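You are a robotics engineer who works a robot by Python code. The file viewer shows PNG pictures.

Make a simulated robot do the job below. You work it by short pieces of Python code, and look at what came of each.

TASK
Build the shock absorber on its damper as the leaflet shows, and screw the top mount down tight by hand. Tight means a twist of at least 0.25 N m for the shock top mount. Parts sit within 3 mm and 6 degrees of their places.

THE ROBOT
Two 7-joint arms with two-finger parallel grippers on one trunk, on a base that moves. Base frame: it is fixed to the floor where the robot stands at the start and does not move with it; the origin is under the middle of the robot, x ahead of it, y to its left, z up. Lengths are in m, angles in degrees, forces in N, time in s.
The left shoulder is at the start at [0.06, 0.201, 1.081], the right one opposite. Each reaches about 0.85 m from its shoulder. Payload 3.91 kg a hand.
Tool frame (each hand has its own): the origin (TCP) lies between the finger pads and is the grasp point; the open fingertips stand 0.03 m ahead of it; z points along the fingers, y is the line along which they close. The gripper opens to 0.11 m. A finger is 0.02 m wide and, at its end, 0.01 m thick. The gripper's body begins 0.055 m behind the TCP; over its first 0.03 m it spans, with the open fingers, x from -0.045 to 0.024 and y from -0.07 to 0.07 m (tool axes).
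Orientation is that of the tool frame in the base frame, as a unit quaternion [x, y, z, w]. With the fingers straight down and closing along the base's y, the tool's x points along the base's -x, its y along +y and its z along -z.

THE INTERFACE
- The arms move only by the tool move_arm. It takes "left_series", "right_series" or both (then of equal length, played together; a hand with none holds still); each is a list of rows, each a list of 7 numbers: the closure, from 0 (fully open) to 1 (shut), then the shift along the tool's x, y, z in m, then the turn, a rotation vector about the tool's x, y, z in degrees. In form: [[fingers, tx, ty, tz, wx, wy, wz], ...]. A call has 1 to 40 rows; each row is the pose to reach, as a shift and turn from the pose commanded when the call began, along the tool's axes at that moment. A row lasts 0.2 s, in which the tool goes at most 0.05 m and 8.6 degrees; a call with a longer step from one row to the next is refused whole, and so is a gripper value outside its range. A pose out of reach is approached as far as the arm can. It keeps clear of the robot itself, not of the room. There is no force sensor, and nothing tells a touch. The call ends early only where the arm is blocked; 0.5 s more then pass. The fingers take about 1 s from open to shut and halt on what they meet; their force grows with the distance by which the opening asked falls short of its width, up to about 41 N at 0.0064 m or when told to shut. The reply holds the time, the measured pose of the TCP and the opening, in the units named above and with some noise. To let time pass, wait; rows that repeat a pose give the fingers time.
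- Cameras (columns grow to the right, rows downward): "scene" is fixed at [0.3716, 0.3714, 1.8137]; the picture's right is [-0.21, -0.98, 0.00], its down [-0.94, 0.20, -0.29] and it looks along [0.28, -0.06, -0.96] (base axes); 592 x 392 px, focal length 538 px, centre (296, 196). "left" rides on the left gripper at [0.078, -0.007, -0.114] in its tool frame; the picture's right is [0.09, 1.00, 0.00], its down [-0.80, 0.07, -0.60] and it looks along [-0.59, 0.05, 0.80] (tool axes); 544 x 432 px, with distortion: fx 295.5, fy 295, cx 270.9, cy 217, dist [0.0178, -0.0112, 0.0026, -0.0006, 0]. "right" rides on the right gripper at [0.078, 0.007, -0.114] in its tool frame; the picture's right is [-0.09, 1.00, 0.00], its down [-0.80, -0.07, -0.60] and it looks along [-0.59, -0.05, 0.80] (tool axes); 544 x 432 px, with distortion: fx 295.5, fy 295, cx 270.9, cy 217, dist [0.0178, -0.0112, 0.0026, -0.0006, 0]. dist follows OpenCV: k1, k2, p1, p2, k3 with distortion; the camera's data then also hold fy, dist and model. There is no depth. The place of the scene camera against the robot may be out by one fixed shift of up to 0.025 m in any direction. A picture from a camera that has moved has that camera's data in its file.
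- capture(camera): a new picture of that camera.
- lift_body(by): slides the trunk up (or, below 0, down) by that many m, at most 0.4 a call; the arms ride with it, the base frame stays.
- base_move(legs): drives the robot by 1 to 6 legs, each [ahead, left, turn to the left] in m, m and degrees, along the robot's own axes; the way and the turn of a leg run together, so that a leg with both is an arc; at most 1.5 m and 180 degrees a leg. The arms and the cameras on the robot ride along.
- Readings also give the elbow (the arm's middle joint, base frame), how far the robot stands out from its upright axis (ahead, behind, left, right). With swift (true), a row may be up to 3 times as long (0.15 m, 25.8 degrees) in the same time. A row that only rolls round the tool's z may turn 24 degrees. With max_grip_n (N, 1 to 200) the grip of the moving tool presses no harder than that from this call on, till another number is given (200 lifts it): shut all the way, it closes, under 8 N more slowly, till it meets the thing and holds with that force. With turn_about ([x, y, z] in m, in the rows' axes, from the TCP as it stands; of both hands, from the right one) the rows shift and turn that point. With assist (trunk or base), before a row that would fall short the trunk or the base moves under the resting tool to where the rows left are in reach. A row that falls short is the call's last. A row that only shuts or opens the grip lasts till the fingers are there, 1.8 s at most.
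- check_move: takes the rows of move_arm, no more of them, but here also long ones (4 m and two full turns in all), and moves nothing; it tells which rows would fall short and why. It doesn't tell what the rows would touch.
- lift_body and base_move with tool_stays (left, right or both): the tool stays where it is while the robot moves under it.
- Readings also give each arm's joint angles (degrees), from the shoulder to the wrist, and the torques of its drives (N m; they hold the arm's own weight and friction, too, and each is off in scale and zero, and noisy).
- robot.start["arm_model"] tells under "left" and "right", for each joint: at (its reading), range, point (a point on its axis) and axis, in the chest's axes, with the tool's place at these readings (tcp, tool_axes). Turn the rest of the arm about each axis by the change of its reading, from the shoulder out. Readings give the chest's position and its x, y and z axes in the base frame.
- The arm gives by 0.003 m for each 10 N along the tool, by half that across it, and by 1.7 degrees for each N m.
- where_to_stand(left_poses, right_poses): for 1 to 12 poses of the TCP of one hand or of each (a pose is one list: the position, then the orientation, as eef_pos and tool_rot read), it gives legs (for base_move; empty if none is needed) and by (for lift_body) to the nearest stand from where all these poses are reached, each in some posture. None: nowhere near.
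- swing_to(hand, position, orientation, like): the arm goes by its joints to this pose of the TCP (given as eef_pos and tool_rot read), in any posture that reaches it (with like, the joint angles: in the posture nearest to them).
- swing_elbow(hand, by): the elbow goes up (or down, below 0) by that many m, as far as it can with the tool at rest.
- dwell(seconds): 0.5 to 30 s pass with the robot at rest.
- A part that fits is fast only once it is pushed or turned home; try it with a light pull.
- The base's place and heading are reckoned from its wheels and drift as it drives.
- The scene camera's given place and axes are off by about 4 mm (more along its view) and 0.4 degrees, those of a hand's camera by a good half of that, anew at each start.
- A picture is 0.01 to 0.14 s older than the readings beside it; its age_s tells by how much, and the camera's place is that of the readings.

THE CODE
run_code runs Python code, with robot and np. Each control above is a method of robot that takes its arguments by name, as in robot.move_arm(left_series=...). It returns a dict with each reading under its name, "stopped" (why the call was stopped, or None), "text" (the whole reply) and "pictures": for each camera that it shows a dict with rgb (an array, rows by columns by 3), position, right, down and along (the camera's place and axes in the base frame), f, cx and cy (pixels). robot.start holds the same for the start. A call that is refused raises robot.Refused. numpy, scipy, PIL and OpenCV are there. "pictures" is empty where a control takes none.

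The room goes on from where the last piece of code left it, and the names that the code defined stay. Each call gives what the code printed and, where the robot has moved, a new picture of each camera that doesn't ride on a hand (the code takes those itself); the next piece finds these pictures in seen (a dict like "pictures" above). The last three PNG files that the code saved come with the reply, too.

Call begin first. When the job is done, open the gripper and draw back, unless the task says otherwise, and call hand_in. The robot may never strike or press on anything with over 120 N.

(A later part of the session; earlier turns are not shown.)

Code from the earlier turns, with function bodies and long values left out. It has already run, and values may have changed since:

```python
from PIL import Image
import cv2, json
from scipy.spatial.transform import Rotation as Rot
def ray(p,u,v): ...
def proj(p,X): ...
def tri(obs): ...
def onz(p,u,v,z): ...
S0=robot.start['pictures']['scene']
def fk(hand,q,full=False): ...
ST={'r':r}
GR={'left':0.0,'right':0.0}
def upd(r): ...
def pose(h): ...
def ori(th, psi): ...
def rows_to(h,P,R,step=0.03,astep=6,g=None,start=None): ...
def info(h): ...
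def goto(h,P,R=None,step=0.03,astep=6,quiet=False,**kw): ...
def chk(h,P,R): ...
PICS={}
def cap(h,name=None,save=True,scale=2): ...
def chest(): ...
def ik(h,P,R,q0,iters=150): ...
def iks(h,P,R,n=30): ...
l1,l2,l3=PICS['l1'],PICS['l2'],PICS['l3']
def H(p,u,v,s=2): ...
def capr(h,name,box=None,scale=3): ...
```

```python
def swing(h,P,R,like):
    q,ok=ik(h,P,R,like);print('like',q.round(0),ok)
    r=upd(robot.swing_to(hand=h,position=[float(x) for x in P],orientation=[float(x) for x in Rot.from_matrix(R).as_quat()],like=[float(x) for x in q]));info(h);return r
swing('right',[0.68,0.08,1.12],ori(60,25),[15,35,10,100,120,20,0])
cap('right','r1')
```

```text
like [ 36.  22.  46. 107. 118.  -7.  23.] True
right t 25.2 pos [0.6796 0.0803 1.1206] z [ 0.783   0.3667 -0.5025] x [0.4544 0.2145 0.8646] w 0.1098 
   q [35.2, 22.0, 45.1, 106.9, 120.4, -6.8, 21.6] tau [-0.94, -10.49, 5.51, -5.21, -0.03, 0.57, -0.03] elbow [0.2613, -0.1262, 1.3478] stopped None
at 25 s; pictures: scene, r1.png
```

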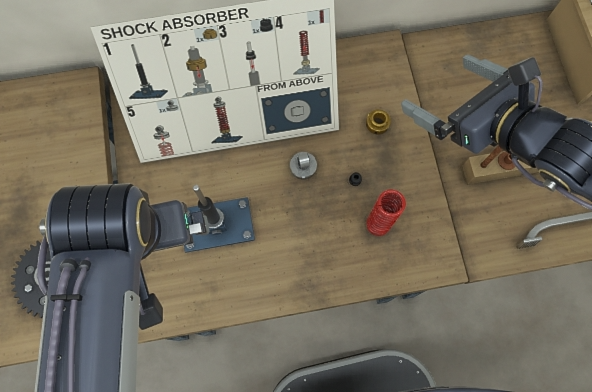

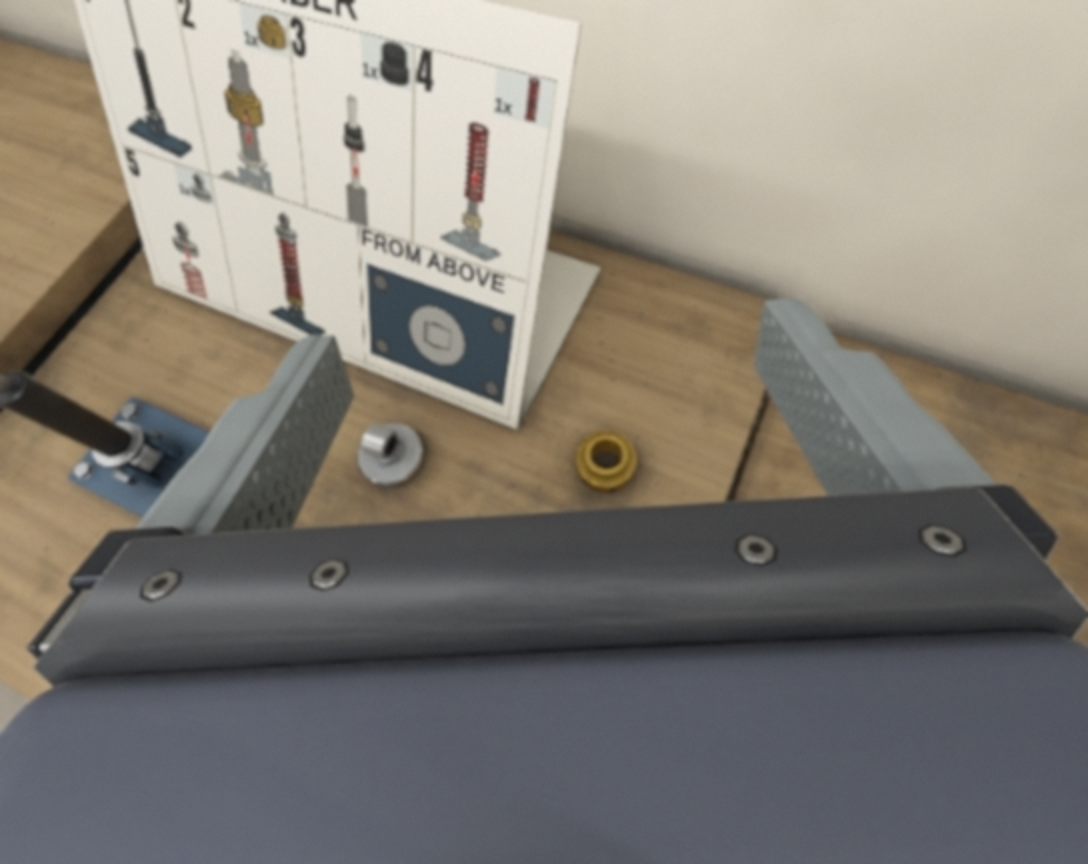

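```python
CAMP={'left':np.array([0.078,-0.007,-0.114]),'right':np.array([0.078,0.007,-0.114])}
def look_pose(h,T,th,ps,dist,ang=20):
    R=ori(th,ps);d=R@np.array([-np.sin(np.radians(ang)),0,np.cos(np.radians(ang))])
    return np.array(T)-dist*d-R@CAMP[h],R
views=[((0.78,0.2,0.76),60,25,0.36),((0.76,0.2,0.76),40,40,0.36),((0.76,0.22,0.76),25,70,0.36),((0.76,0.25,0.76),50,80,0.40),((0.78,0.25,0.78),70,60,0.42),((0.80,0.25,0.80),75,25,0.42),((0.78,0.22,0.78),60,0,0.38),((0.74,0.18,0.76),40,15,0.36)]
for v in views:
    P,R=look_pose('right',*v);q,ok=ik('right',P,R,ST['r']['right_joint angles']);print(P,ok,q.round(0))
```

```text
[0.6214 0.1338 0.9112] True [-11.  46. -15. 124. 157.  46.  -5.]
[0.6715 0.1349 0.9608] True [ 29.  45.  43. 102. 115. -22.   9.]
[0.735  0.1718 0.9823] True [ 19.  66.  60.  63. 124. -68. -37.]
[0.7248 0.0909 0.9734] True [ 41.  77.  81.  65. 131. -70. -64.]
[0.6533 0.0445 0.9377] True [ 71.  91.  90.  96. 121. -45. -55.]
[0.5667 0.149  0.9361] True [ -2.  50.  -7. 136. 159.  75. -17.]
[0.5955 0.227  0.9465] True [-86.  89. -69. 122. 163.  26.  84.]
[0.6323 0.1584 0.9608] True [-47.  44. -44. 114. 118.  10.  65.]
at 25 s; pictures: none, as the robot has not moved
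```

```python
CAL=[]
poses=[([0.66,0.12,1.02],60,25),([0.68,0.13,1.02],40,40),([0.735,0.17,1.02],30,70),([0.72,0.09,1.02],50,80),([0.65,0.05,1.02],65,60),([0.60,0.15,1.04],65,25),([0.64,0.22,1.04],50,15),([0.68,0.25,1.05],45,60)]
for i,(P,th,ps) in enumerate(poses):
    t=chk('right',P,ori(th,ps))
    if 'every row' not in t: print(i,t);continue
    r=goto('right',P,ori(th,ps))
    if r['stopped']:break
    upd(robot.dwell(seconds=0.5))
    CAL.append(cap('right','rc%d'%i,save=False))
def sheet(ps,name,cols=3,box=(0,0,544,280),s=1):
    ims=[np.array(Image.fromarray(p['rgb']).crop(box)) for p in ps]
    while len(ims)%cols: ims.append(np.zeros_like(ims[0]))
    im=Image.fromarray(np.vstack([np.hstack(ims[i:i+cols]) for i in range(0,len(ims),cols)]))
    im.resize((int(im.width*s),int(im.height*s)),Image.BICUBIC).save(name)
sheet(CAL,'sheet.png')
```

```text
right t 26.8 pos [0.6607 0.1187 1.0199] z [ 0.7844  0.3659 -0.5008] x [0.4535 0.2125 0.8656] w 0.1098 
   q [-13.6, 28.8, -14.7, 117.2, 144.9, 23.4, 8.9] tau [-1.35, -9.38, 2.56, -4.77, -0.07, 0.61, 0.08] elbow [0.3203, -0.0173, 1.3733] stopped None
right t 28.8 pos [0.6796 0.1315 1.0194] z [ 0.4971  0.4104 -0.7645] x [0.5892 0.4871 0.6446] w 0.1098 
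   q [30.6, 40.9, 50.0, 98.2, 124.5, -30.2, 2.1] tau [-1.96, -12.61, 6.26, -3.58, 0.01, 0.53, 0.05] elbow [0.3539, -0.1431, 1.2839] stopped None
right t 30.9 pos [0.7343 0.17   1.0196] z [ 0.168   0.4736 -0.8646] x [0.2965 0.8121 0.5025] w 0.1098 
   q [20.3, 61.1, 59.5, 64.4, 131.7, -65.9, -40.0] tau [-2.97, -15.99, 6.78, -2.42, 0.51, 0.26, 0.01] elbow [0.4381, -0.1019, 1.1978] stopped None
right t 33.1 pos [0.7218 0.0894 1.0208] z [ 0.1315  0.7562 -0.641 ] x [0.1049 0.6324 0.7675] w 0.1098 
   q [39.6, 67.7, 74.5, 65.0, 142.5, -68.7, -65.8] tau [-3.08, -15.99, 7.59, -1.1, 0.88, 0.28, 0.08] elbow [0.4039, -0.1827, 1.1355] stopped None
right t 35.3 pos [0.6496 0.0508 1.0201] z [ 0.4532  0.7847 -0.4229] x [0.2132 0.3653 0.9062] w 0.1098 
   q [67.0, 67.2, 83.3, 98.3, 140.9, -38.6, -53.4] tau [-0.93, -13.28, 8.28, 0.19, 0.55, 0.47, 0.04] elbow [0.2857, -0.2676, 1.1042] stopped None
right t 37.8 pos [0.5977 0.1515 1.0413] z [ 0.8231  0.3856 -0.417 ] x [0.3786 0.1748 0.9089] w 0.1098 
   q [-17.1, 22.5, -10.8, 130.6, 164.3, 32.6, -8.3] tau [-0.82, -7.86, 2.08, -3.74, -0.21, 0.64, -0.01] elbow [0.2834, -0.0247, 1.3867] stopped None
right t 40.3 pos [0.6412 0.2203 1.0399] z [ 0.7362  0.2036 -0.6454] x [0.6238 0.1657 0.7639] w 0.1098 
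   q [-58.3, 38.7, -44.1, 111.9, 164.9, 4.6, 23.4] tau [-0.85, -9.08, -0.3, -5.11, -0.06, 0.6, -0.01] elbow [0.2709, 0.1274, 1.3905] stopped None
right t 43.0 pos [0.681  0.2483 1.0485] z [ 0.3546  0.6085 -0.7099] x [0.3589 0.6126 0.7043] w 0.1098 
   q [17.4, 47.5, 48.7, 88.5, 142.2, -32.9, -23.1] tau [-2.26, -13.48, 6.62, -3.41, 0.36, 0.46, -0.02] elbow [0.4006, -0.0986, 1.2726] stopped None
at 43 s; pictures: scene, sheet.png
```

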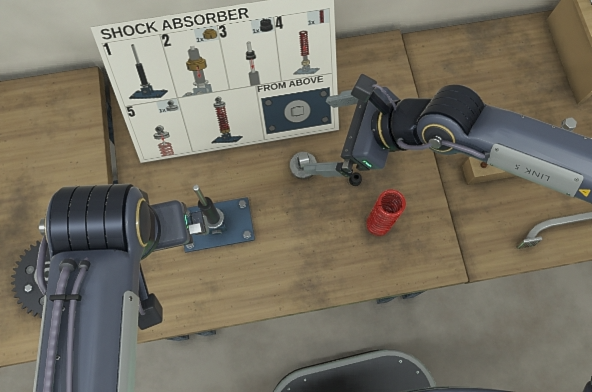

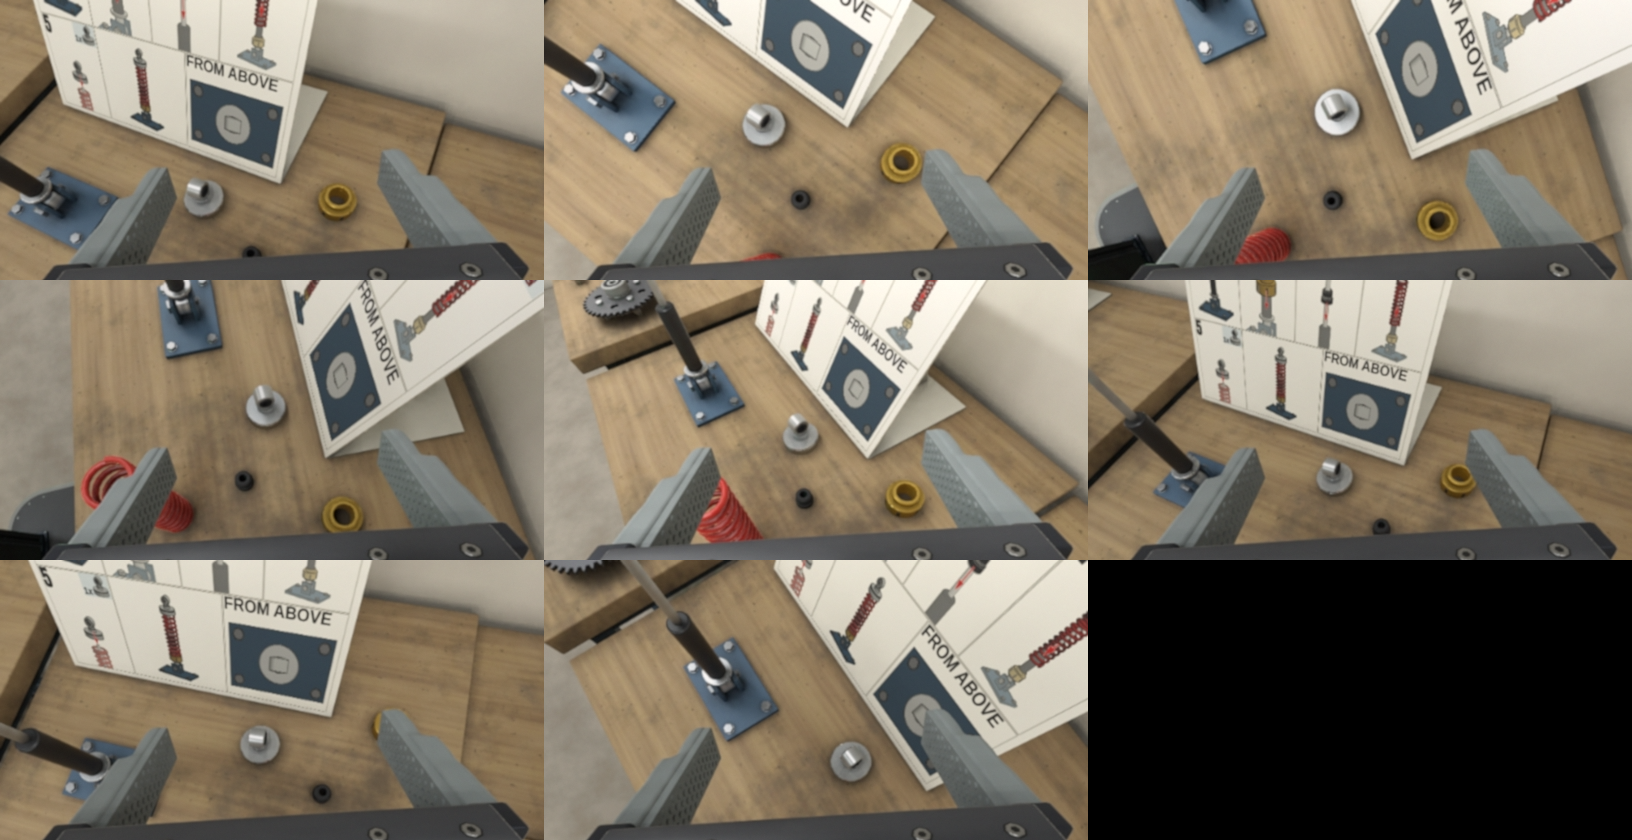

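```python
from scipy.optimize import least_squares
HE={'left':np.zeros(6),'right':np.zeros(6)}   # offset in camera axes: shift(m), rotvec(rad)
def cor(p,he=None):
    if 'hand' not in p: return p
    he=HE[p['hand']] if he is None else he
    C=np.stack([p['right'],p['down'],p['along']],1);U,_,V=np.linalg.svd(C);C=U@V
    C2=C@Rot.from_rotvec(he[3:]).as_matrix()
    q=dict(p);q.pop('hand');q['h']=p['hand'];q['position']=p['position']+C@he[:3];q['right'],q['down'],q['along']=C2.T
    return q
def fproj(p,X):
    X=np.atleast_2d(X)-p['position'];z=X@p['along'];x=X@p['right']/z;y=X@p['down']/z
    if 'dist' not in p: return np.stack([p['cx']+p['f']*x,p['cy']+p['f']*y],1)
    k1,k2,p1,p2,k3=p['dist'];r2=x*x+y*y;k=1+k1*r2+k2*r2*r2
    return np.stack([p['cx']+p['f']*(x*k+2*p1*x*y+p2*(r2+2*x*x)),p['cy']+p['fy']*(y*k+p1*(r2+2*y*y)+2*p2*x*y)],1)
def gmask(h):
    m=np.ones((432,544),np.uint8)
    poly={'right':[(0,280),(55,258),(110,195),(150,162),(172,162),(182,200),(155,255),(405,238),(372,180),(378,143),(405,143),(445,172),(500,236),(544,250),(544,432),(0,432)],
          'left':[(0,280),(35,235),(68,232),(112,172),(150,147),(176,147),(178,190),(152,243),(392,258),(364,200),(374,165),(400,165),(436,198),(485,264),(544,280),(544,432),(0,432)]}[h]
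    cv2.fillPoly(m,[np.array(poly,np.int32)],0);m[:3]=0;m[:,:3]=0;m[:,-3:]=0;return m
def warp(p,o,ex,ey,nx,ny,res):
    U,V=np.meshgrid(np.arange(nx),np.arange(ny));X=o+(U.reshape(-1,1)*ex+V.reshape(-1,1)*ey)*res
    uv=fproj(p,X).astype(np.float32).reshape(ny,nx,2)
    g=cv2.cvtColor(p['rgb'],cv2.COLOR_RGB2GRAY).astype(np.float32)
    w=cv2.remap(g,uv[...,0],uv[...,1],cv2.INTER_CUBIC)
    m=cv2.remap(gmask(p['h']) if 'h' in p else np.ones(g.shape,np.uint8),uv[...,0],uv[...,1],cv2.INTER_NEAREST)
    c=(X-p['position'])/np.linalg.norm(X-p['position'],axis=1)[:,None]
    m[((c@p['along'])<0.6).reshape(ny,nx)]=0
    return w,m
def tracks(pics,o,ex,ey,nx,ny,res=0.001,hw=14,sr=9,thr=0.85,maxn=80):
    ps=[cor(p) for p in pics];W=[warp(p,o,ex,ey,nx,ny,res) for p in ps]
    W=[(cv2.GaussianBlur(w,(0,0),1.0)-cv2.GaussianBlur(w,(0,0),7),m) for w,m in W];out=[];used=[]
    for a in np.argsort([-m.sum() for w,m in W]):
        w,m=W[a];me=cv2.erode(m,np.ones((2*hw+9,2*hw+9),np.uint8),borderValue=0)
        cs=cv2.goodFeaturesToTrack(w,maxn,0.01,14,mask=me,blockSize=9)
        if cs is None:continue
        for u,v in cs[:,0].astype(int):
            if any(abs(u-x)<12 and abs(v-y)<12 for x,y in used):continue
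            if min(u,v,nx-1-u,ny-1-v)<hw+sr+1:continue
            T=w[v-hw:v+hw+1,u-hw:u+hw+1];ob=[(a,fproj(ps[a],o+(u*ex+v*ey)*res)[0])]
            for b,(w2,m2) in enumerate(W):
                k=hw+sr
                if b==a or not m2[v-k:v+k+1,u-k:u+k+1].all():continue
                C=cv2.matchTemplate(w2[v-k:v+k+1,u-k:u+k+1],T,cv2.TM_CCOEFF_NORMED);j,i=np.unravel_index(C.argmax(),C.shape)
                if C[j,i]<thr or min(i,j)==0 or max(i,j)==2*sr:continue
                n=C[j-1:j+2,i-1:i+2].astype(float);gx=(n[1,2]-n[1,0])/2;gy=(n[2,1]-n[0,1])/2
                Hh=np.array([[n[1,2]+n[1,0]-2*n[1,1],(n[2,2]+n[0,0]-n[0,2]-n[2,0])/4],[0,n[2,1]+n[0,1]-2*n[1,1]]]);Hh[1,0]=Hh[0,1]
                if np.linalg.eigvalsh(Hh).max()>-0.006:continue
                d=-np.linalg.solve(Hh,[gx,gy])
                ob.append((b,fproj(ps[b],o+((u+i-sr+d[0])*ex+(v+j-sr+d[1])*ey)*res)[0]))
            if len(ob)>=3: out.append(ob);used.append((u,v))
    return out
def prep(pics,TR):
    idx=np.array([(k,b) for k,t in enumerate(TR) for b,uv in t]);uv=np.array([uv for t in TR for b,uv in t])
    p=pics[0];K=np.array([[p['f'],0,p['cx']],[0,p['fy'],p['cy']],[0,0,1]])
    n=cv2.undistortPoints(uv[:,None,:],K,np.array(p['dist']))[:,0];return idx,np.c_[n,np.ones(len(n))]
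def bares(ps,idx,n):
    O=np.array([p['position'] for p in ps])[idx[:,1]];C=np.array([np.stack([p['right'],p['down'],p['along']],1) for p in ps])[idx[:,1]]
    d=np.einsum('nij,nj->ni',C,n);d/=np.linalg.norm(d,axis=1)[:,None];M=np.eye(3)-d[:,:,None]*d[:,None,:]
    N=idx[:,0].max()+1;A=np.zeros((N,3,3));b=np.zeros((N,3));np.add.at(A,idx[:,0],M);np.add.at(b,idx[:,0],np.einsum('nij,nj->ni',M,O))
    X=np.linalg.solve(A,b[...,None])[...,0];c=np.einsum('nji,nj->ni',C,X[idx[:,0]]-O)
    return ((c[:,:2]/c[:,2:]-n[:,:2])*295).ravel(),X
def calib(pics,TR,h):
    idx,n=prep(pics,TR)
    f=lambda he:np.r_[bares([cor(p,he) for p in pics],idx,n)[0],he[:3]/0.002*0.5,he[3:]/0.004*0.5]
    s=least_squares(f,HE[h],loss='soft_l1',f_scale=0.4,x_scale=0.001)
    r0=bares([cor(p,np.zeros(6)) for p in pics],idx,n)[0];r,X=bares([cor(p,s.x) for p in pics],idx,n)
    print('n',len(TR),len(idx),'med before',np.median(abs(r0)),'after',np.median(abs(r)),'rms',r.std(),'he',s.x[:3]*1000,np.degrees(s.x[3:]))
    r=r.reshape(-1,2);print([r[idx[:,1]==b].mean(0).round(2).tolist() for b in range(len(pics)) if (idx[:,1]==b).any()])
    return s.x,X
lo=np.array([0.826,0.6085,0.7575]);lex=np.array([0.812,0.182,0.757])-lo;lex/=np.linalg.norm(lex);ley=np.array([0.975,0.599,1.019])-lo;ley-=lex*(ley@lex);ley/=np.linalg.norm(ley)
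RP=CAL+[PICS['r1']]
TL=tracks(RP,lo,lex,ley,430,310);TT=tracks(RP,np.array([0.47,0.0,0.75]),np.array([1,0,0]),np.array([0,1,0]),360,620,thr=0.8)
print(len(TL),len(TT))
he,X=calib(RP,TL+TT,'right');XL=X[:len(TL)];XT=X[len(TL):]
print(XT)
```

```text
code14:33: RuntimeWarning: overflow encountered in scalar negative
  for a in np.argsort([-m.sum() for w,m in W]):
65 54
n 119 577 med before 0.5075789575243159 after 0.4517793469508372 rms 0.5495039077237035 he [0.7845 0.4091 1.6419] [ 0.0879 -0.3456 -0.0531]
[[0.16, 0.58], [-0.2, -0.54], [0.67, 0.64], [-0.55, -0.53], [0.67, 0.37], [-0.48, -0.63], [0.35, 0.02], [-0.63, -0.12], [-0.11, 0.12]]
[[0.723  0.2567 0.7736]
 [0.6486 0.3335 0.7617]
 [0.759  0.1472 0.7625]
 [0.747  0.2525 0.7763]
 [0.7502 0.1729 0.7629]
 [0.6458 0.2141 0.7619]
 [0.6705 0.4595 0.7718]
 [0.6612 0.3458 0.762 ]
 [0.6844 0.3157 0.7619]
 [0.6573 0.2029 0.7616]
 [0.665  0.2507 0.7621]
 [0.7826 0.362  0.7629]
 [0.6613 0.32   0.7617]
 [0.666  0.385  0.7629]
 [0.7345 0.1918 0.7636]
 [0.7068 0.1652 0.7627]
 [0.7723 0.1528 0.7629]
 [0.6485 0.1815 0.7617]
 [0.7587 0.2015 0.7634]
 [0.7192 0.1484 0.7623]
 [0.6388 0.1961 0.7614]
 [0.6872 0.3307 0.7624]
 [0.6176 0.4191 0.7743]
 [0.6091 0.4082 0.7665]
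 [0.6942 0.4065 0.7642]
 [0.6862 0.4181 0.7733]
 [0.639  0.4573 0.7748]
 [0.7109 0.2721 0.7726]
 [0.6282 0.4127 0.7692]
 [0.7645 0.2655 0.7773]
 [0.6929 0.1682 0.7706]
 [0.7326 0.2428 0.7727]
 [0.6483 0.459  0.7915]
 [0.7734 0.1081 0.7858]
 [0.6953 0.5125 0.7801]
 [0.5894 0.4804 0.7657]
 [0.7494 0.2527 0.7738]
 [0.7229 0.2561 0.7726]
 [0.6773 0.4097 0.77  ]
 [0.6435 0.3597 0.7633]
 [0.7786 0.315  0.763 ]
 [0.6696 0.192  0.7604]
 [0.6223 0.536  0.7698]
 [0.7624 0.576  0.7645]
 [0.7156 0.2929 0.7769]
 [0.7843 0.3608 0.7623]
 [0.6639 0.3826 0.7637]
 [0.7647 0.2645 0.7764]
 [0.7541 0.413  0.7636]
 [0.779  0.13   0.7664]
 [0.7554 0.5634 0.7644]
 [0.6993 0.5358 0.7756]
 [0.7227 0.2707 0.7924]
 [0.7878 0.108  0.7956]]
at 43 s; pictures: none, as the robot has not moved
```

```python
HE['right']=he
rc=[cor(p) for p in CAL]
print('collar',tri([(rc[0],337,197),(rc[1],358,159),(rc[2],350,219),(rc[4],363,212)]))
print('bump',tri([(rc[1],256,199),(rc[2],244,200),(rc[3],244,200),(rc[4],260,215),(rc[6],321,232)]))
goto('right',[0.72,0.10,1.03],ori(58,28),quiet=True)
goto('right',[0.765,0.09,0.93],ori(58,25));upd(robot.dwell(seconds=0.5));cap('right','c1')
goto('right',[0.775,0.095,0.85],ori(58,25));upd(robot.dwell(seconds=0.5));cap('right','c2')
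```

```text
collar (array([0.7996, 0.1028, 0.7862]), [0.0009431148106075465, 0.0010143252292074772, 0.0025221860476088223, 0.0019951622497258147])
bump (array([0.6865, 0.1801, 0.7767]), [0.0022800201366455467, 0.0012540404408235104, 0.0022969118724565562, 0.0019473087779740756, 0.0012358504468338357])
right t 46.4 pos [0.7648 0.0926 0.9322] z [ 0.7667  0.3541 -0.5355] x [0.4853 0.2263 0.8445] w 0.1098 
   q [11.2, 49.4, 8.2, 93.2, 143.1, 14.8, -2.9] tau [-2.35, -14.39, 3.99, -3.69, -0.06, 0.66, -0.04] elbow [0.4131, -0.0739, 1.2686] stopped None
right t 48.5 pos [0.7752 0.0942 0.8509] z [ 0.7684  0.3582 -0.5304] x [0.481  0.2235 0.8478] w 0.1098 
   q [13.8, 61.4, 7.3, 87.1, 143.2, 21.1, -6.8] tau [-2.95, -15.74, 4.15, -3.01, 0.0, 0.67, 0.01] elbow [0.4501, -0.0731, 1.2084] stopped None
at 49 s; pictures: scene, c1.png, c2.png
```

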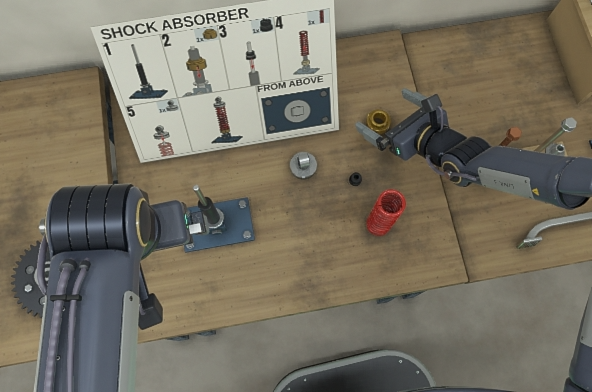

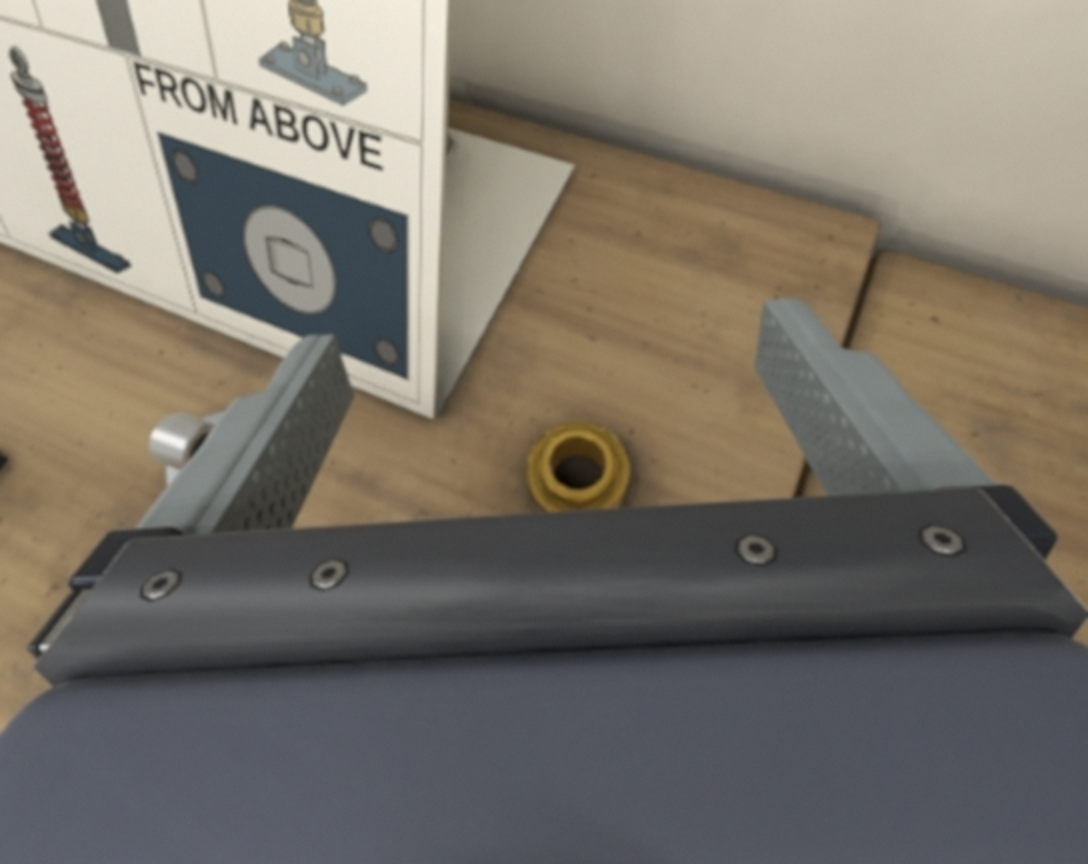

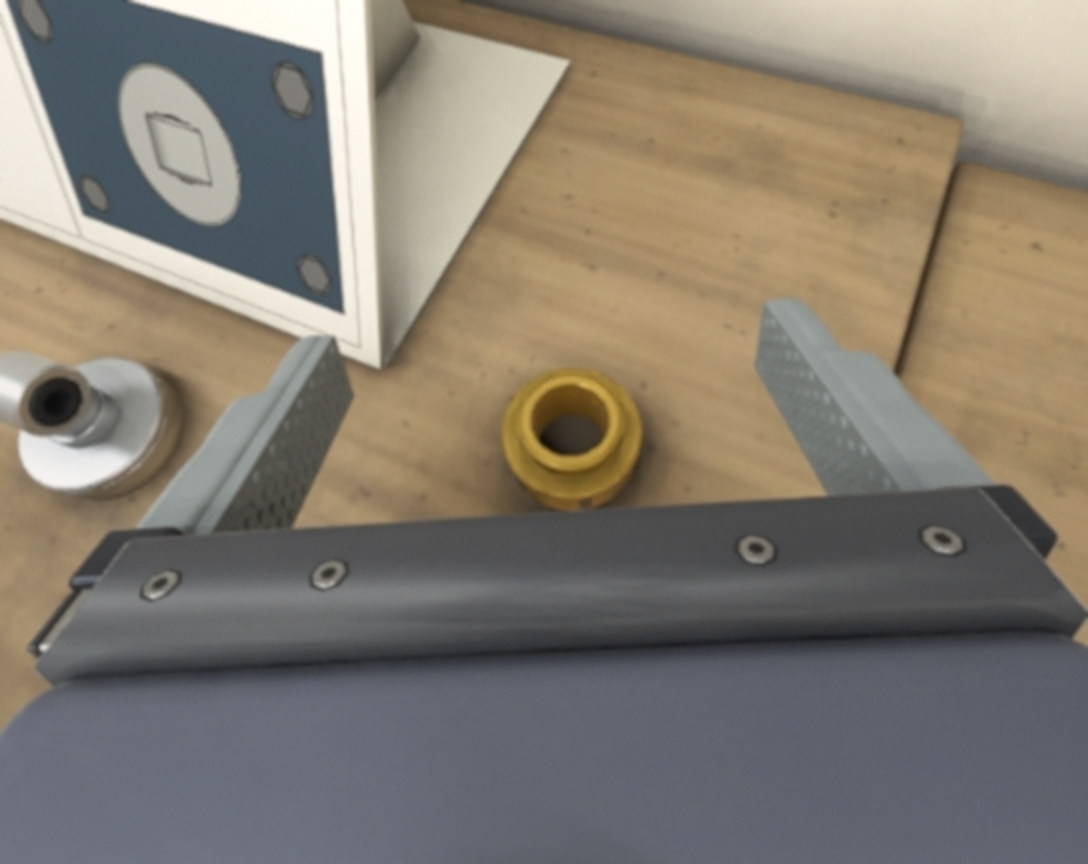

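```python
def circ(c,r,ax=(0,0,1),n=72,a0=0,a1=360):
    ax=np.array(ax,float);ax/=np.linalg.norm(ax);e1=np.array([1.,0,0]) if abs(ax[0])<0.9 else np.array([0,1.,0]);e1=e1-ax*(e1@ax);e1/=np.linalg.norm(e1);e2=np.cross(ax,e1)
    t=np.radians(np.linspace(a0,a1,n));return np.array(c)+r*(np.cos(t)[:,None]*e1+np.sin(t)[:,None]*e2)
def tile(p,cen,curves=(),half=45,s=6,gain=None):
    p=cor(p);u,v=(fproj(p,cen)[0] if len(cen)==3 else cen)
    hx,hy=(half,half) if np.isscalar(half) else half
    u0,v0=int(round(u))-hx,int(round(v))-hy
    im=np.array(Image.fromarray(p['rgb']).crop((u0,v0,u0+2*hx,v0+2*hy)).resize((2*hx*s,2*hy*s),Image.BICUBIC))
    if gain: im=(255*(im/255.)**gain).astype(np.uint8)
    cols=[(0,255,0),(255,0,255),(0,255,255),(255,60,60),(80,80,255),(255,255,0)]
    for k,c in enumerate(curves):
        for x,y in (fproj(p,c)-[u0,v0]+0.5)*s-0.5: cv2.circle(im,(int(round(x)),int(round(y))),1,cols[k%6],-1)
    cv2.putText(im,'%d,%d x%d'%(u0,v0,s),(4,14),0,0.5,(255,255,255),1)
    return im
def grid(ims,name='g.png',cols=3):
    ims=list(ims)
    while len(ims)%cols: ims.append(np.zeros_like(ims[0]))
    Image.fromarray(np.vstack([np.hstack(ims[i:i+cols]) for i in range(0,len(ims),cols)])).save(name)
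c1,c2=PICS['c1'],PICS['c2']
X,e=tri([H(cor(c1),579,463),H(cor(c2),570,419),(rc[0],337.5,194),(rc[2],351,220),(rc[4],363.5,211)]);print(X,e)
cx,cy=X[:2]
cv=[circ([cx,cy,X[2]],0.0135,n=40),circ([cx,cy,X[2]],0.018,n=40),circ([cx,cy,0.783],0.025,n=50),circ([cx,cy,0.762],0.025,n=50)]
grid([tile(p,[cx,cy,0.78],cv) for p in [c1,c2,CAL[0],CAL[1],CAL[2],CAL[4]]])
```

```text
[0.8006 0.1012 0.7888] [0.002224771123907955, 0.00272500940283561, 0.0022568568285542463, 0.0032134052613606136, 0.0017044389413898619]
at 49 s; pictures: g.png
```

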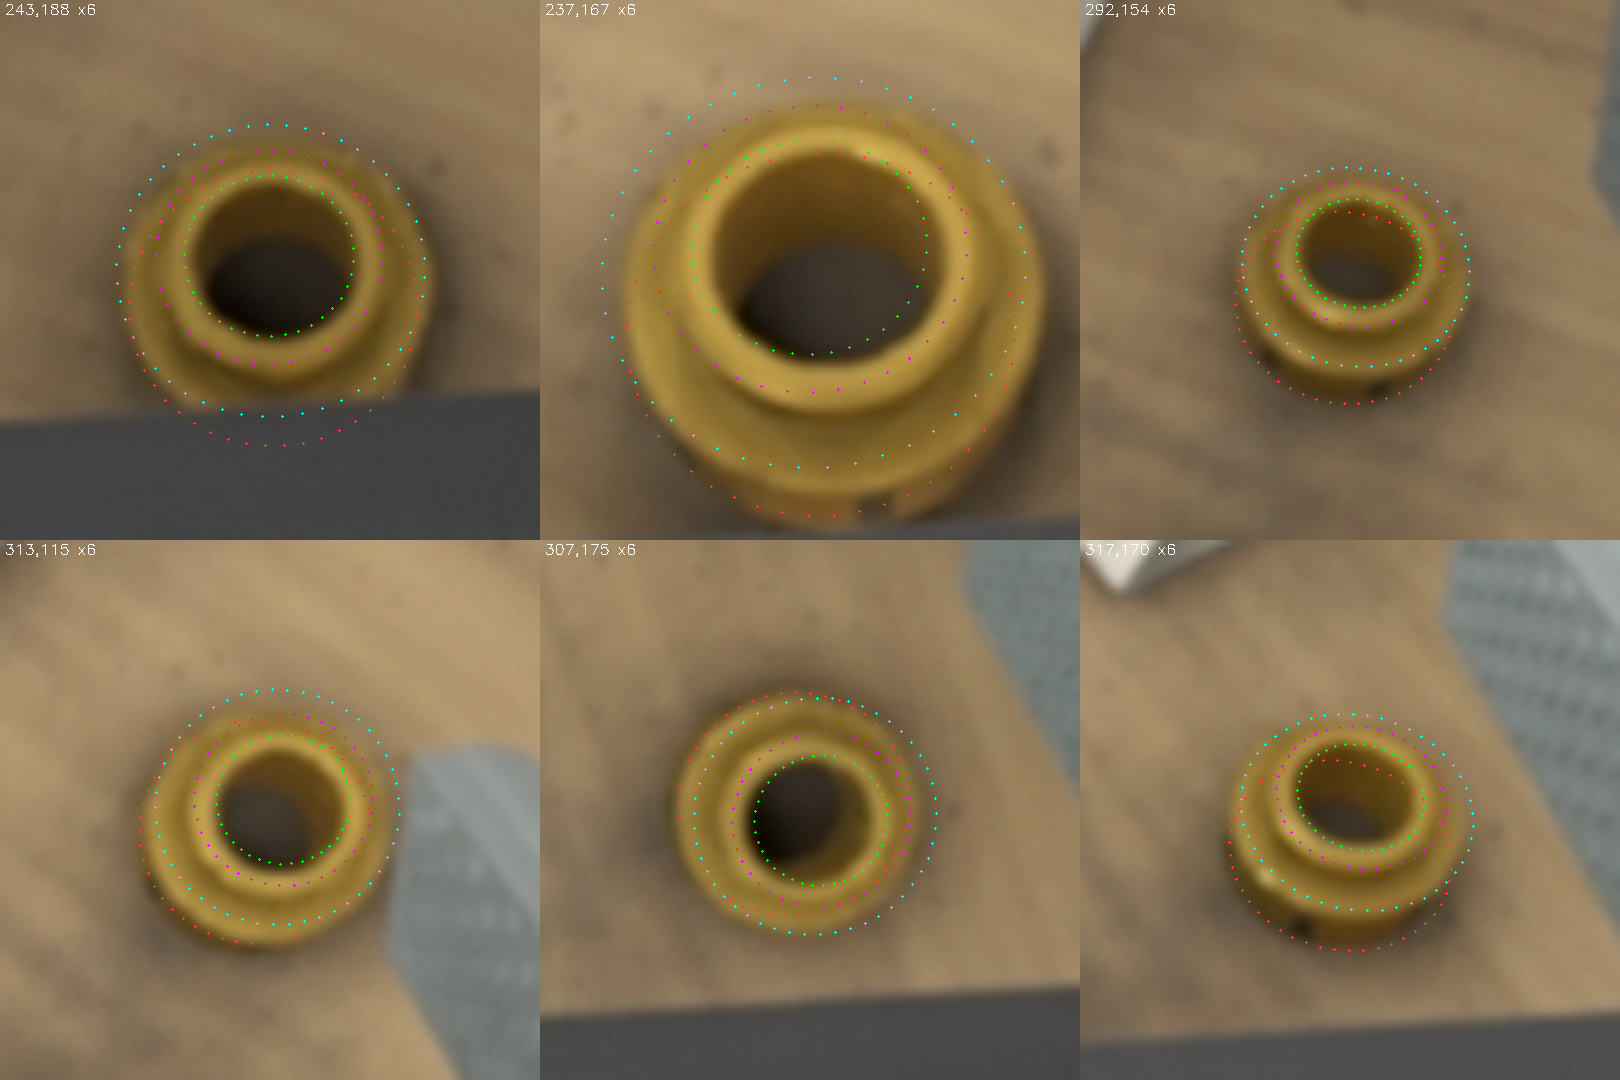

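```python
def gm_sum(m): return int(m.sum())
RP=CAL+[PICS['r1'],c1,c2]
TL=tracks(RP,lo,lex,ley,430,310);TT=tracks(RP,np.array([0.47,-0.05,0.762]),np.array([1,0,0]),np.array([0,1,0]),520,620,thr=0.8)
he,X=calib(RP,TL+TT,'right');XL=X[:len(TL)];XT=X[len(TL):]
print(np.median(XT[:,2]))
qs=[[-13.6, 28.8, -14.7, 117.2, 144.9, 23.4, 8.9],[30.6, 40.9, 50.0, 98.2, 124.5, -30.2, 2.1],[20.3, 61.1, 59.5, 64.4, 131.7, -65.9, -40.0],[39.6, 67.7, 74.5, 65.0, 142.5, -68.7, -65.8],[67.0, 67.2, 83.3, 98.3, 140.9, -38.6, -53.4],[-17.1, 22.5, -10.8, 130.6, 164.3, 32.6, -8.3],[-58.3, 38.7, -44.1, 111.9, 164.9, 4.6, 23.4],[17.4, 47.5, 48.7, 88.5, 142.2, -32.9, -23.1],[35.2, 22.0, 45.1, 106.9, 120.4, -6.8, 21.6],[11.2, 49.4, 8.2, 93.2, 143.1, 14.8, -2.9],[13.8, 61.4, 7.3, 87.1, 143.2, 21.1, -6.8]]
c,C=chest();print(c,C,ST['r']['trunk travel left (down, up)'])
for p,q in zip(RP,qs):
    P,R=fk('right',q);P=c+C@P;R=C@R
    print((p['tcp'][0]-P)*1000,np.degrees(Rot.from_matrix(p['tcp'][1]@R.T).as_rotvec()), p['tcp'][1].T@(p['position']-p['tcp'][0]))
```

```text
n 138 704 med before 0.4748561179439714 after 0.41370440952718734 rms 0.6133142840413403 he [-2.1644  1.0059 -0.8454] [0.2163 0.0112 0.1109]
[[0.33, 0.53], [-0.03, -0.46], [0.97, 1.08], [-0.49, -0.44], [0.59, 0.36], [-0.52, -0.61], [0.28, 0.01], [-0.55, -0.17], [-0.22, 0.07], [0.26, 0.19], [-0.51, -0.14]]
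0.7759911516683475
[0.1022 0.2483 1.0806] [[ 1.     -0.0087  0.0021]
 [ 0.0087  1.      0.0001]
 [-0.0021 -0.0001  1.    ]] [-0.525, 0.065]
[ 0.838  -0.1556 -0.7625] [-0.0249  0.1982  0.0679] [ 0.078   0.0059 -0.1144]
[ 0.1884  0.7801 -0.7219] [-0.0038 -0.0195 -0.0058] [ 0.0762  0.0066 -0.1153]
[-0.4189  0.5625 -0.9065] [-0.0903  0.0802 -0.2631] [ 0.0785  0.0061 -0.1146]
[ 0.4574  0.1698 -0.7355] [-0.0471  0.0547 -0.0598] [ 0.0779  0.0074 -0.1139]
[-0.3339 -0.1284  0.0091] [-0.087   0.1736 -0.2128] [ 0.0782  0.0071 -0.1136]
[-1.5675  2.0397  0.0971] [-0.1508 -0.0085  0.0384] [ 0.0767  0.0089 -0.1139]
[-1.0408  2.8    -0.5074] [0.0264 0.039  0.0344] [ 0.0772  0.0077 -0.1132]
[ 0.0939  1.7218 -0.5445] [-0.1313  0.0963 -0.1336] [ 0.0767  0.0084 -0.1148]
[-1.3323  0.7012 -0.297 ] [0.0269 0.0148 0.0434] [ 0.0773  0.0077 -0.1134]
[ 0.5364  0.5487 -0.5735] [-0.221   0.0981 -0.1338] [ 0.0783  0.0078 -0.1147]
[-0.5002  2.0584 -1.2577] [-0.168   0.2298  0.1027] [ 0.0775  0.0086 -0.1148]
at 49 s; pictures: none, as the robot has not moved
```

```python
def camR(p):
    C=np.stack([p['right'],p['down'],p['along']],1);U,_,V=np.linalg.svd(C);return U@V
D=[];E=[]
for p,q in zip(RP,qs):
    P,R=fk('right',q);P=c+C@P;R=C@R
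    D.append(np.r_[(p['position']-P-R@CAMP['right'])*1000]);E.append(R.T@camR(p))
print(np.array(D),np.std(D,0))
Rm=Rot.from_matrix(E).mean();print(np.degrees((Rm.inv()*Rot.from_matrix(E)).as_rotvec()))
E2=[p['tcp'][1].T@camR(p) for p in RP];Rm2=Rot.from_matrix(E2).mean();print(np.degrees((Rm2.inv()*Rot.from_matrix(E2)).as_rotvec()));print(Rm2.as_matrix().T)
def via(p,P,R,Rc):
    q=dict(p);q['position']=P+R@CAMP[p['hand']];q['right'],q['down'],q['along']=(R@Rc).T;return q
A=[via(p,*p['tcp'],Rm2.as_matrix()) for p in RP]
B=[via(p,c+C@fk('right',q)[0],C@fk('right',q)[1],Rm.as_matrix()) for p,q in zip(RP,qs)]
for s in (RP,A,B): calib(s,TL+TT,'right')
```

```text
[[ 0.5522  0.6497 -0.402 ]
 [-1.8089 -0.3247 -0.8601]
 [-0.9688  1.1834 -0.1547]
 [ 0.9278  0.2216 -0.8499]
 [ 0.0651  0.4565  0.1829]
 [-1.173   0.4034 -0.9927]
 [-0.6554  2.093  -1.6454]
 [ 0.7145  0.0687 -0.7681]
 [-0.8306  0.0157 -1.2285]
 [ 0.6466  0.2872  0.2201]
 [-0.1181  0.4925 -0.9663]] [0.8624 0.6224 0.5551]
[[-0.1934  0.0343 -0.06  ]
 [ 0.063  -0.0245  0.0598]
 [ 0.1154 -0.1054  0.1639]
 [ 0.0002 -0.0953  0.0879]
 [ 0.0468 -0.1564  0.0108]
 [ 0.0468  0.1782 -0.2351]
 [ 0.1144  0.0057 -0.0715]
 [ 0.004  -0.0462  0.0386]
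 [-0.0351  0.0862  0.036 ]
 [-0.1081  0.137  -0.0035]
 [-0.0541 -0.0135 -0.027 ]]
[[-0.1041  0.1178  0.0159]
 [-0.0587 -0.0254  0.1035]
 [ 0.1107 -0.0261 -0.0507]
 [-0.0534 -0.055   0.064 ]
 [ 0.0871 -0.1611 -0.1878]
 [-0.007   0.0837 -0.089 ]
 [ 0.0417  0.0598 -0.0004]
 [ 0.0501 -0.0467 -0.0566]
 [-0.1363  0.145   0.1112]
 [-0.0517 -0.0584 -0.0315]
 [ 0.1215 -0.0337  0.1215]]
[[-0.0881  0.9961  0.0006]
 [-0.8016 -0.0705 -0.5937]
 [-0.5913 -0.0527  0.8047]]
n 138 704 med before 0.4748561179439714 after 0.41370440952718734 rms 0.6133142840413403 he [-2.1644  1.0059 -0.8454] [0.2163 0.0112 0.1109]
[[0.33, 0.53], [-0.03, -0.46], [0.97, 1.08], [-0.49, -0.44], [0.59, 0.36], [-0.52, -0.61], [0.28, 0.01], [-0.55, -0.17], [-0.22, 0.07], [0.26, 0.19], [-0.51, -0.14]]
n 138 704 med before 0.3547868461208691 after 0.28080530317992336 rms 0.5030591544639618 he [-1.6549 -1.7649  1.3751] [-0.2122  0.162  -0.2524]
[[-0.46, 0.69], [0.01, 0.33], [0.56, -0.36], [0.17, 0.06], [-0.25, -0.2], [0.13, -0.17], [0.18, -0.43], [-0.31, 0.06], [0.31, -0.13], [-0.29, -0.09], [0.41, -0.3]]
n 138 704 med before 0.39887043551723744 after 0.2936126956850438 rms 0.5289583198522342 he [-2.3897 -0.0963  2.6934] [-0.1557  0.1616 -0.3868]
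[[0.42, 0.73], [0.39, -0.12], [0.06, -0.02], [-0.04, -0.27], [0.08, -0.18], [-0.17, -0.39], [-0.28, -0.29], [-0.32, 0.46], [-0.11, 0.18], [0.61, -0.6], [-1.01, 0.09]]
at 49 s; pictures: none, as the robot has not moved
```

```python
def hold(h,n=1): return upd(robot.move_arm(**{h+'_series':[[GR[h],0,0,0,0,0,0]]*n}))
out=[]
for i in range(8):
    r=hold('right') if i<4 else hold('left');q=cap('right',save=False)
    print(r['time_s'],r['right_eef_pos'],r['right_tool_rot'],r['right_joint angles'],r['chest position'],q['position'])
```

```text
49.4 [0.7759, 0.0952, 0.8503] [0.854, 0.189, 0.473, -0.105] [13.6, 61.4, 7.2, 87.2, 143.4, 21.1, -6.9] [0.1022, 0.2483, 1.0806] [0.7277 0.0633 0.9777]
49.7 [0.776, 0.0952, 0.8503] [0.854, 0.189, 0.473, -0.105] [13.6, 61.4, 7.2, 87.2, 143.4, 21.1, -6.9] [0.1022, 0.2483, 1.0806] [0.7278 0.0633 0.9777]
50.0 [0.776, 0.0952, 0.8503] [0.854, 0.189, 0.473, -0.105] [13.6, 61.4, 7.2, 87.2, 143.4, 21.1, -6.9] [0.1022, 0.2483, 1.0806] [0.7278 0.0633 0.9777]
50.3 [0.776, 0.0952, 0.8502] [0.854, 0.189, 0.473, -0.105] [13.6, 61.4, 7.2, 87.2, 143.4, 21.1, -6.9] [0.1022, 0.2483, 1.0806] [0.7278 0.0633 0.9777]
50.6 [0.776, 0.0952, 0.8502] [0.854, 0.189, 0.473, -0.105] [13.6, 61.4, 7.2, 87.2, 143.4, 21.1, -6.9] [0.1022, 0.2483, 1.0806] [0.7278 0.0633 0.9777]
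50.9 [0.776, 0.0952, 0.8502] [0.854, 0.189, 0.473, -0.105] [13.6, 61.4, 7.2, 87.2, 143.4, 21.1, -6.9] [0.1022, 0.2483, 1.0806] [0.7278 0.0633 0.9777]
51.2 [0.776, 0.0952, 0.8502] [0.854, 0.189, 0.473, -0.105] [13.6, 61.4, 7.2, 87.2, 143.4, 21.1, -6.9] [0.1022, 0.2483, 1.0806] [0.7278 0.0633 0.9777]
51.5 [0.776, 0.0952, 0.8502] [0.854, 0.189, 0.473, -0.105] [13.6, 61.4, 7.2, 87.2, 143.4, 21.1, -6.9] [0.1022, 0.2483, 1.0806] [0.7278 0.0633 0.9777]
at 52 s; pictures: scene
```

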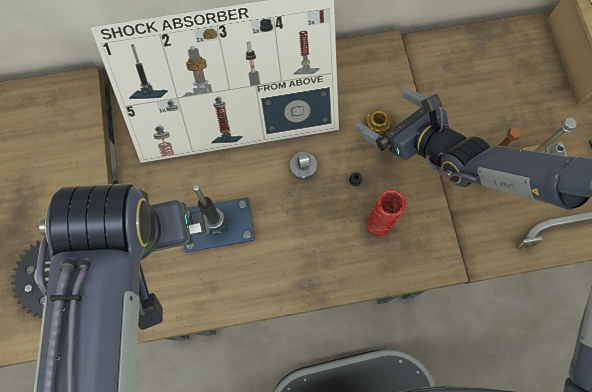

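```python
CH=[np.array([0.1019,0.2490,1.0800]),Rot.from_rotvec(np.radians([-0.07,0.09,-0.02])).as_matrix()@C]
def nomR(h):
    s=1 if h=='left' else -1
    M=np.array([[0.0881*s,0.9961,0.0],[-0.8016,0.0707*s,-0.5937],[-0.5913,0.0525*s,0.8047]]).T;U,_,V=np.linalg.svd(M);return U@V
def fuse(p,q):
    h=p['hand'];P1,R1=p['tcp'];R2=camR(p)@nomR(h).T;P3,R3=fk(h,q);P3=CH[0]+CH[1]@P3;R3=CH[1]@R3
    w=[0.4,0.35,0.25]
    R=Rot.from_matrix([R1,R2,R3]).mean(w).as_matrix();P2=p['position']-R@CAMP[h]
    P=w[0]*P1+w[1]*P2+w[2]*P3
    o=via(p,P,R,nomR(h));o['tcp']=(P,R);o['raw']=(P1,P2,P3);o['q']=q;return o
def cap(h,name=None,save=True,scale=2,n=1):
    q=robot.capture(camera=h)['pictures'][h]
    if n>1: q['rgb']=np.mean([q['rgb']]+[robot.capture(camera=h)['pictures'][h]['rgb'] for i in range(n-1)],0).round().astype(np.uint8)
    if h!='scene':
        q['tcp']=pose(h); q['hand']=h; q=fuse(q,ST['r'][h+'_joint angles']); q['cmd']=CMD.get(h)
    if name:PICS[name]=q
    if save:
        im=Image.fromarray(q['rgb']);im.resize((im.width*scale,im.height*scale),Image.BICUBIC).save((name or h)+'.png')
    return q
CMD={}
RF=[fuse(p,q) for p,q in zip(RP,qs)]
def nudge(p,d):
    q=dict(p);q['position']=p['position']+d[:3];q['right'],q['down'],q['along']=(Rot.from_rotvec(d[3:]).as_matrix()@camR(p)).T;return q
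def calib2(pics,TR,h,sp=0.0004,sr=0.001,px=0.35):
    idx,n=prep(pics,TR);N=len(pics)
    def ps(x): return [cor(nudge(p,x[6+6*i:12+6*i]),x[:6]) for i,p in enumerate(pics)]
    sg=np.r_[[0.002]*3,[0.004]*3,([sp]*3+[sr]*3)*N]
    def f(x):
        r=bares(ps(x),idx,n)[0]/px;r=np.sign(r)*np.sqrt(2*np.log1p(r*r/2))
        return np.r_[r,x/sg]
    s=least_squares(f,np.zeros(6+6*N),x_scale=sg,max_nfev=30)
    r,X=bares(ps(s.x),idx,n);cov=np.linalg.inv(s.jac.T@s.jac);sd=np.sqrt(np.diag(cov))[:6]
    print('med',np.median(abs(r)),'he',s.x[:3]*1000,np.degrees(s.x[3:6]),'sd',sd[:3]*1000,np.degrees(sd[3:]));v=s.x[6:].reshape(-1,6);print('view rms',v[:,:3].std()*1000,np.degrees(v[:,3:].std()))
    return s.x[:6],X,[nudge(p,v[i]) for i,p in enumerate(pics)]
he,X,RN=calib2(RF,TL+TT,'right');HE['right']=he
XT=X[len(TL):];print(np.sort(XT[:,2])[:40])
def tool2w(p,X): P,R=p['tcp'];return P+np.atleast_2d(X)@R.T
p=RF[-1];w=0.1098/2
fc=[tool2w(p,[[sx*0.01,sy*w,0.03] for sx in(-1,1)]) for sy in(-1,1)]
print([fproj(cor(p),f) for f in fc])
grid([tile(p,f.mean(0),[f]) for f in fc],cols=2)
```

```text
med 0.05289423266630261 he [-1.7082 -0.019   1.8605] [-0.1408  0.1125 -0.0964] sd [0.5821 0.5127 0.9525] [0.0674 0.0632 0.0999]
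view rms 0.1847517542488468 0.025203571332948174
[0.7561 0.7603 0.7604 0.7605 0.7605 0.7605 0.7605 0.7605 0.7606 0.7606
 0.7607 0.7607 0.7608 0.7608 0.7609 0.761  0.7612 0.7612 0.7613 0.7629
 0.7635 0.7638 0.7657 0.7672 0.7672 0.7674 0.7676 0.7687 0.7694 0.7694
 0.77   0.7706 0.7707 0.771  0.7711 0.7713 0.7715 0.7717 0.7726 0.7726]
[array([[179.0316, 197.7742],
       [168.8509, 166.276 ]]), array([[373.7694, 183.4794],
       [378.4836, 149.7284]])]
at 52 s; pictures: g.png
```

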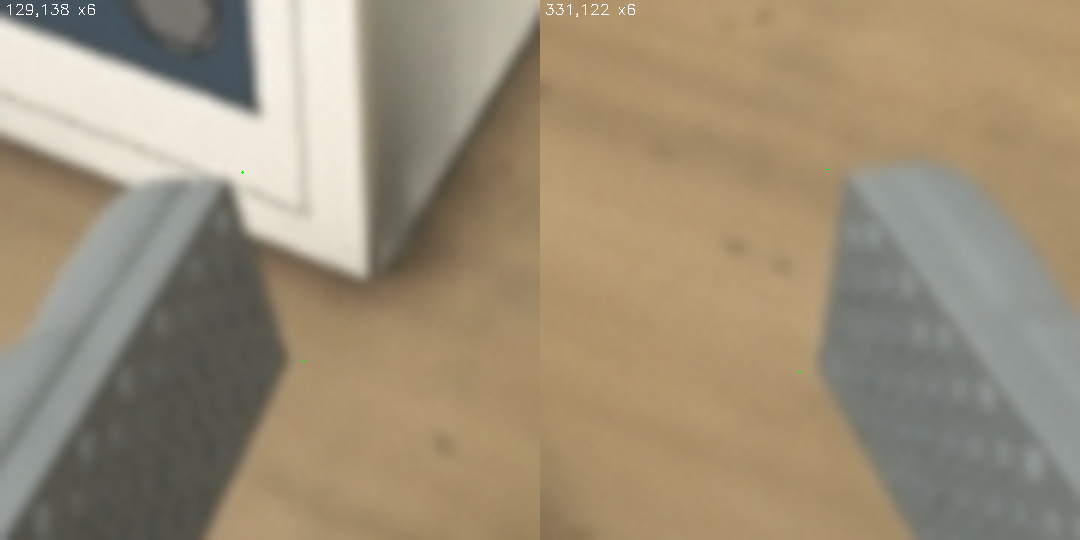

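```python
from scipy.ndimage import map_coordinates, gaussian_filter
def edges(p,pts,sign=0,w=3,chan=None,sig=0.6):
    # find the strongest edge along the outward normal of a projected curve
    uv=fproj(p,pts);t=np.gradient(uv,axis=0);t/=np.linalg.norm(t,axis=1)[:,None];nn=np.c_[t[:,1],-t[:,0]]
    if np.mean(np.sum(nn*(uv-uv.mean(0)),1))<0: nn=-nn
    g=p['rgb'].astype(float)@(np.array(chan) if chan is not None else np.ones(3)/3);g=gaussian_filter(g,sig)
    s=np.arange(-w,w+0.01,0.1);S=uv[:,None]+s[None,:,None]*nn[:,None]
    I=map_coordinates(g,[S[...,1],S[...,0]],order=3,mode='nearest');G=np.gradient(I,0.1,axis=1)
    G=G*sign if sign else abs(G);k=G.argmax(1);ok=(k>0)&(k<len(s)-1)
    return S[np.arange(len(k)),k],nn,G.max(1)*ok
def fitc(ps,x0,model,signs,free=None,w=3,chan=None,ming=3,iters=4,sel=None):
    x=np.array(x0,float);free=list(range(len(x))) if free is None else free;ps=[cor(p) for p in ps]
    for it in range(iters):
        E=[[edges(p,c,s,w,chan) for c,s in zip(model(x),signs)] for p in ps]
        def f(y):
            z=x.copy();z[free]=y;M=model(z);o=[]
            for i,(p,e) in enumerate(zip(ps,E)):
                for j,(c,(pt,nn,g)) in enumerate(zip(M,e)):
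                    m=g>ming
                    if sel: m=m&sel(i,j,pt,nn)
                    o.append((np.sum((fproj(p,c)-pt)*nn,1))[m])
            return np.concatenate(o)
        s=least_squares(f,x[free],loss='cauchy',f_scale=0.3,x_scale=0.001);x[free]=s.x;w=max(1.5,w*0.7)
    print('fit',x.round(5).tolist(),'n',len(s.fun),'med',np.median(abs(s.fun)).round(3));return x
TZ=0.7606
use=[RN[9],RN[10],RN[0],RN[1],RN[2],RN[4]]
x=fitc(use,[0.8,0.1,0.789,0.0135],lambda x:[circ(x[:3],x[3],n=48)],[1],w=5)
cx,cy,cz,rb=x
cv=[circ([cx,cy,cz],rb,n=40),circ([cx,cy,cz],0.0175,n=40),circ([cx,cy,cz-0.008],0.025,n=50),circ([cx,cy,TZ],0.025,n=50),circ([cx,cy,TZ],rb,n=30)]
grid([tile(p,[cx,cy,0.78],cv) for p in use])
```

```text
fit [0.79892, 0.09991, 0.78933, 0.01306] n 288 med 0.114
at 52 s; pictures: g.png
```

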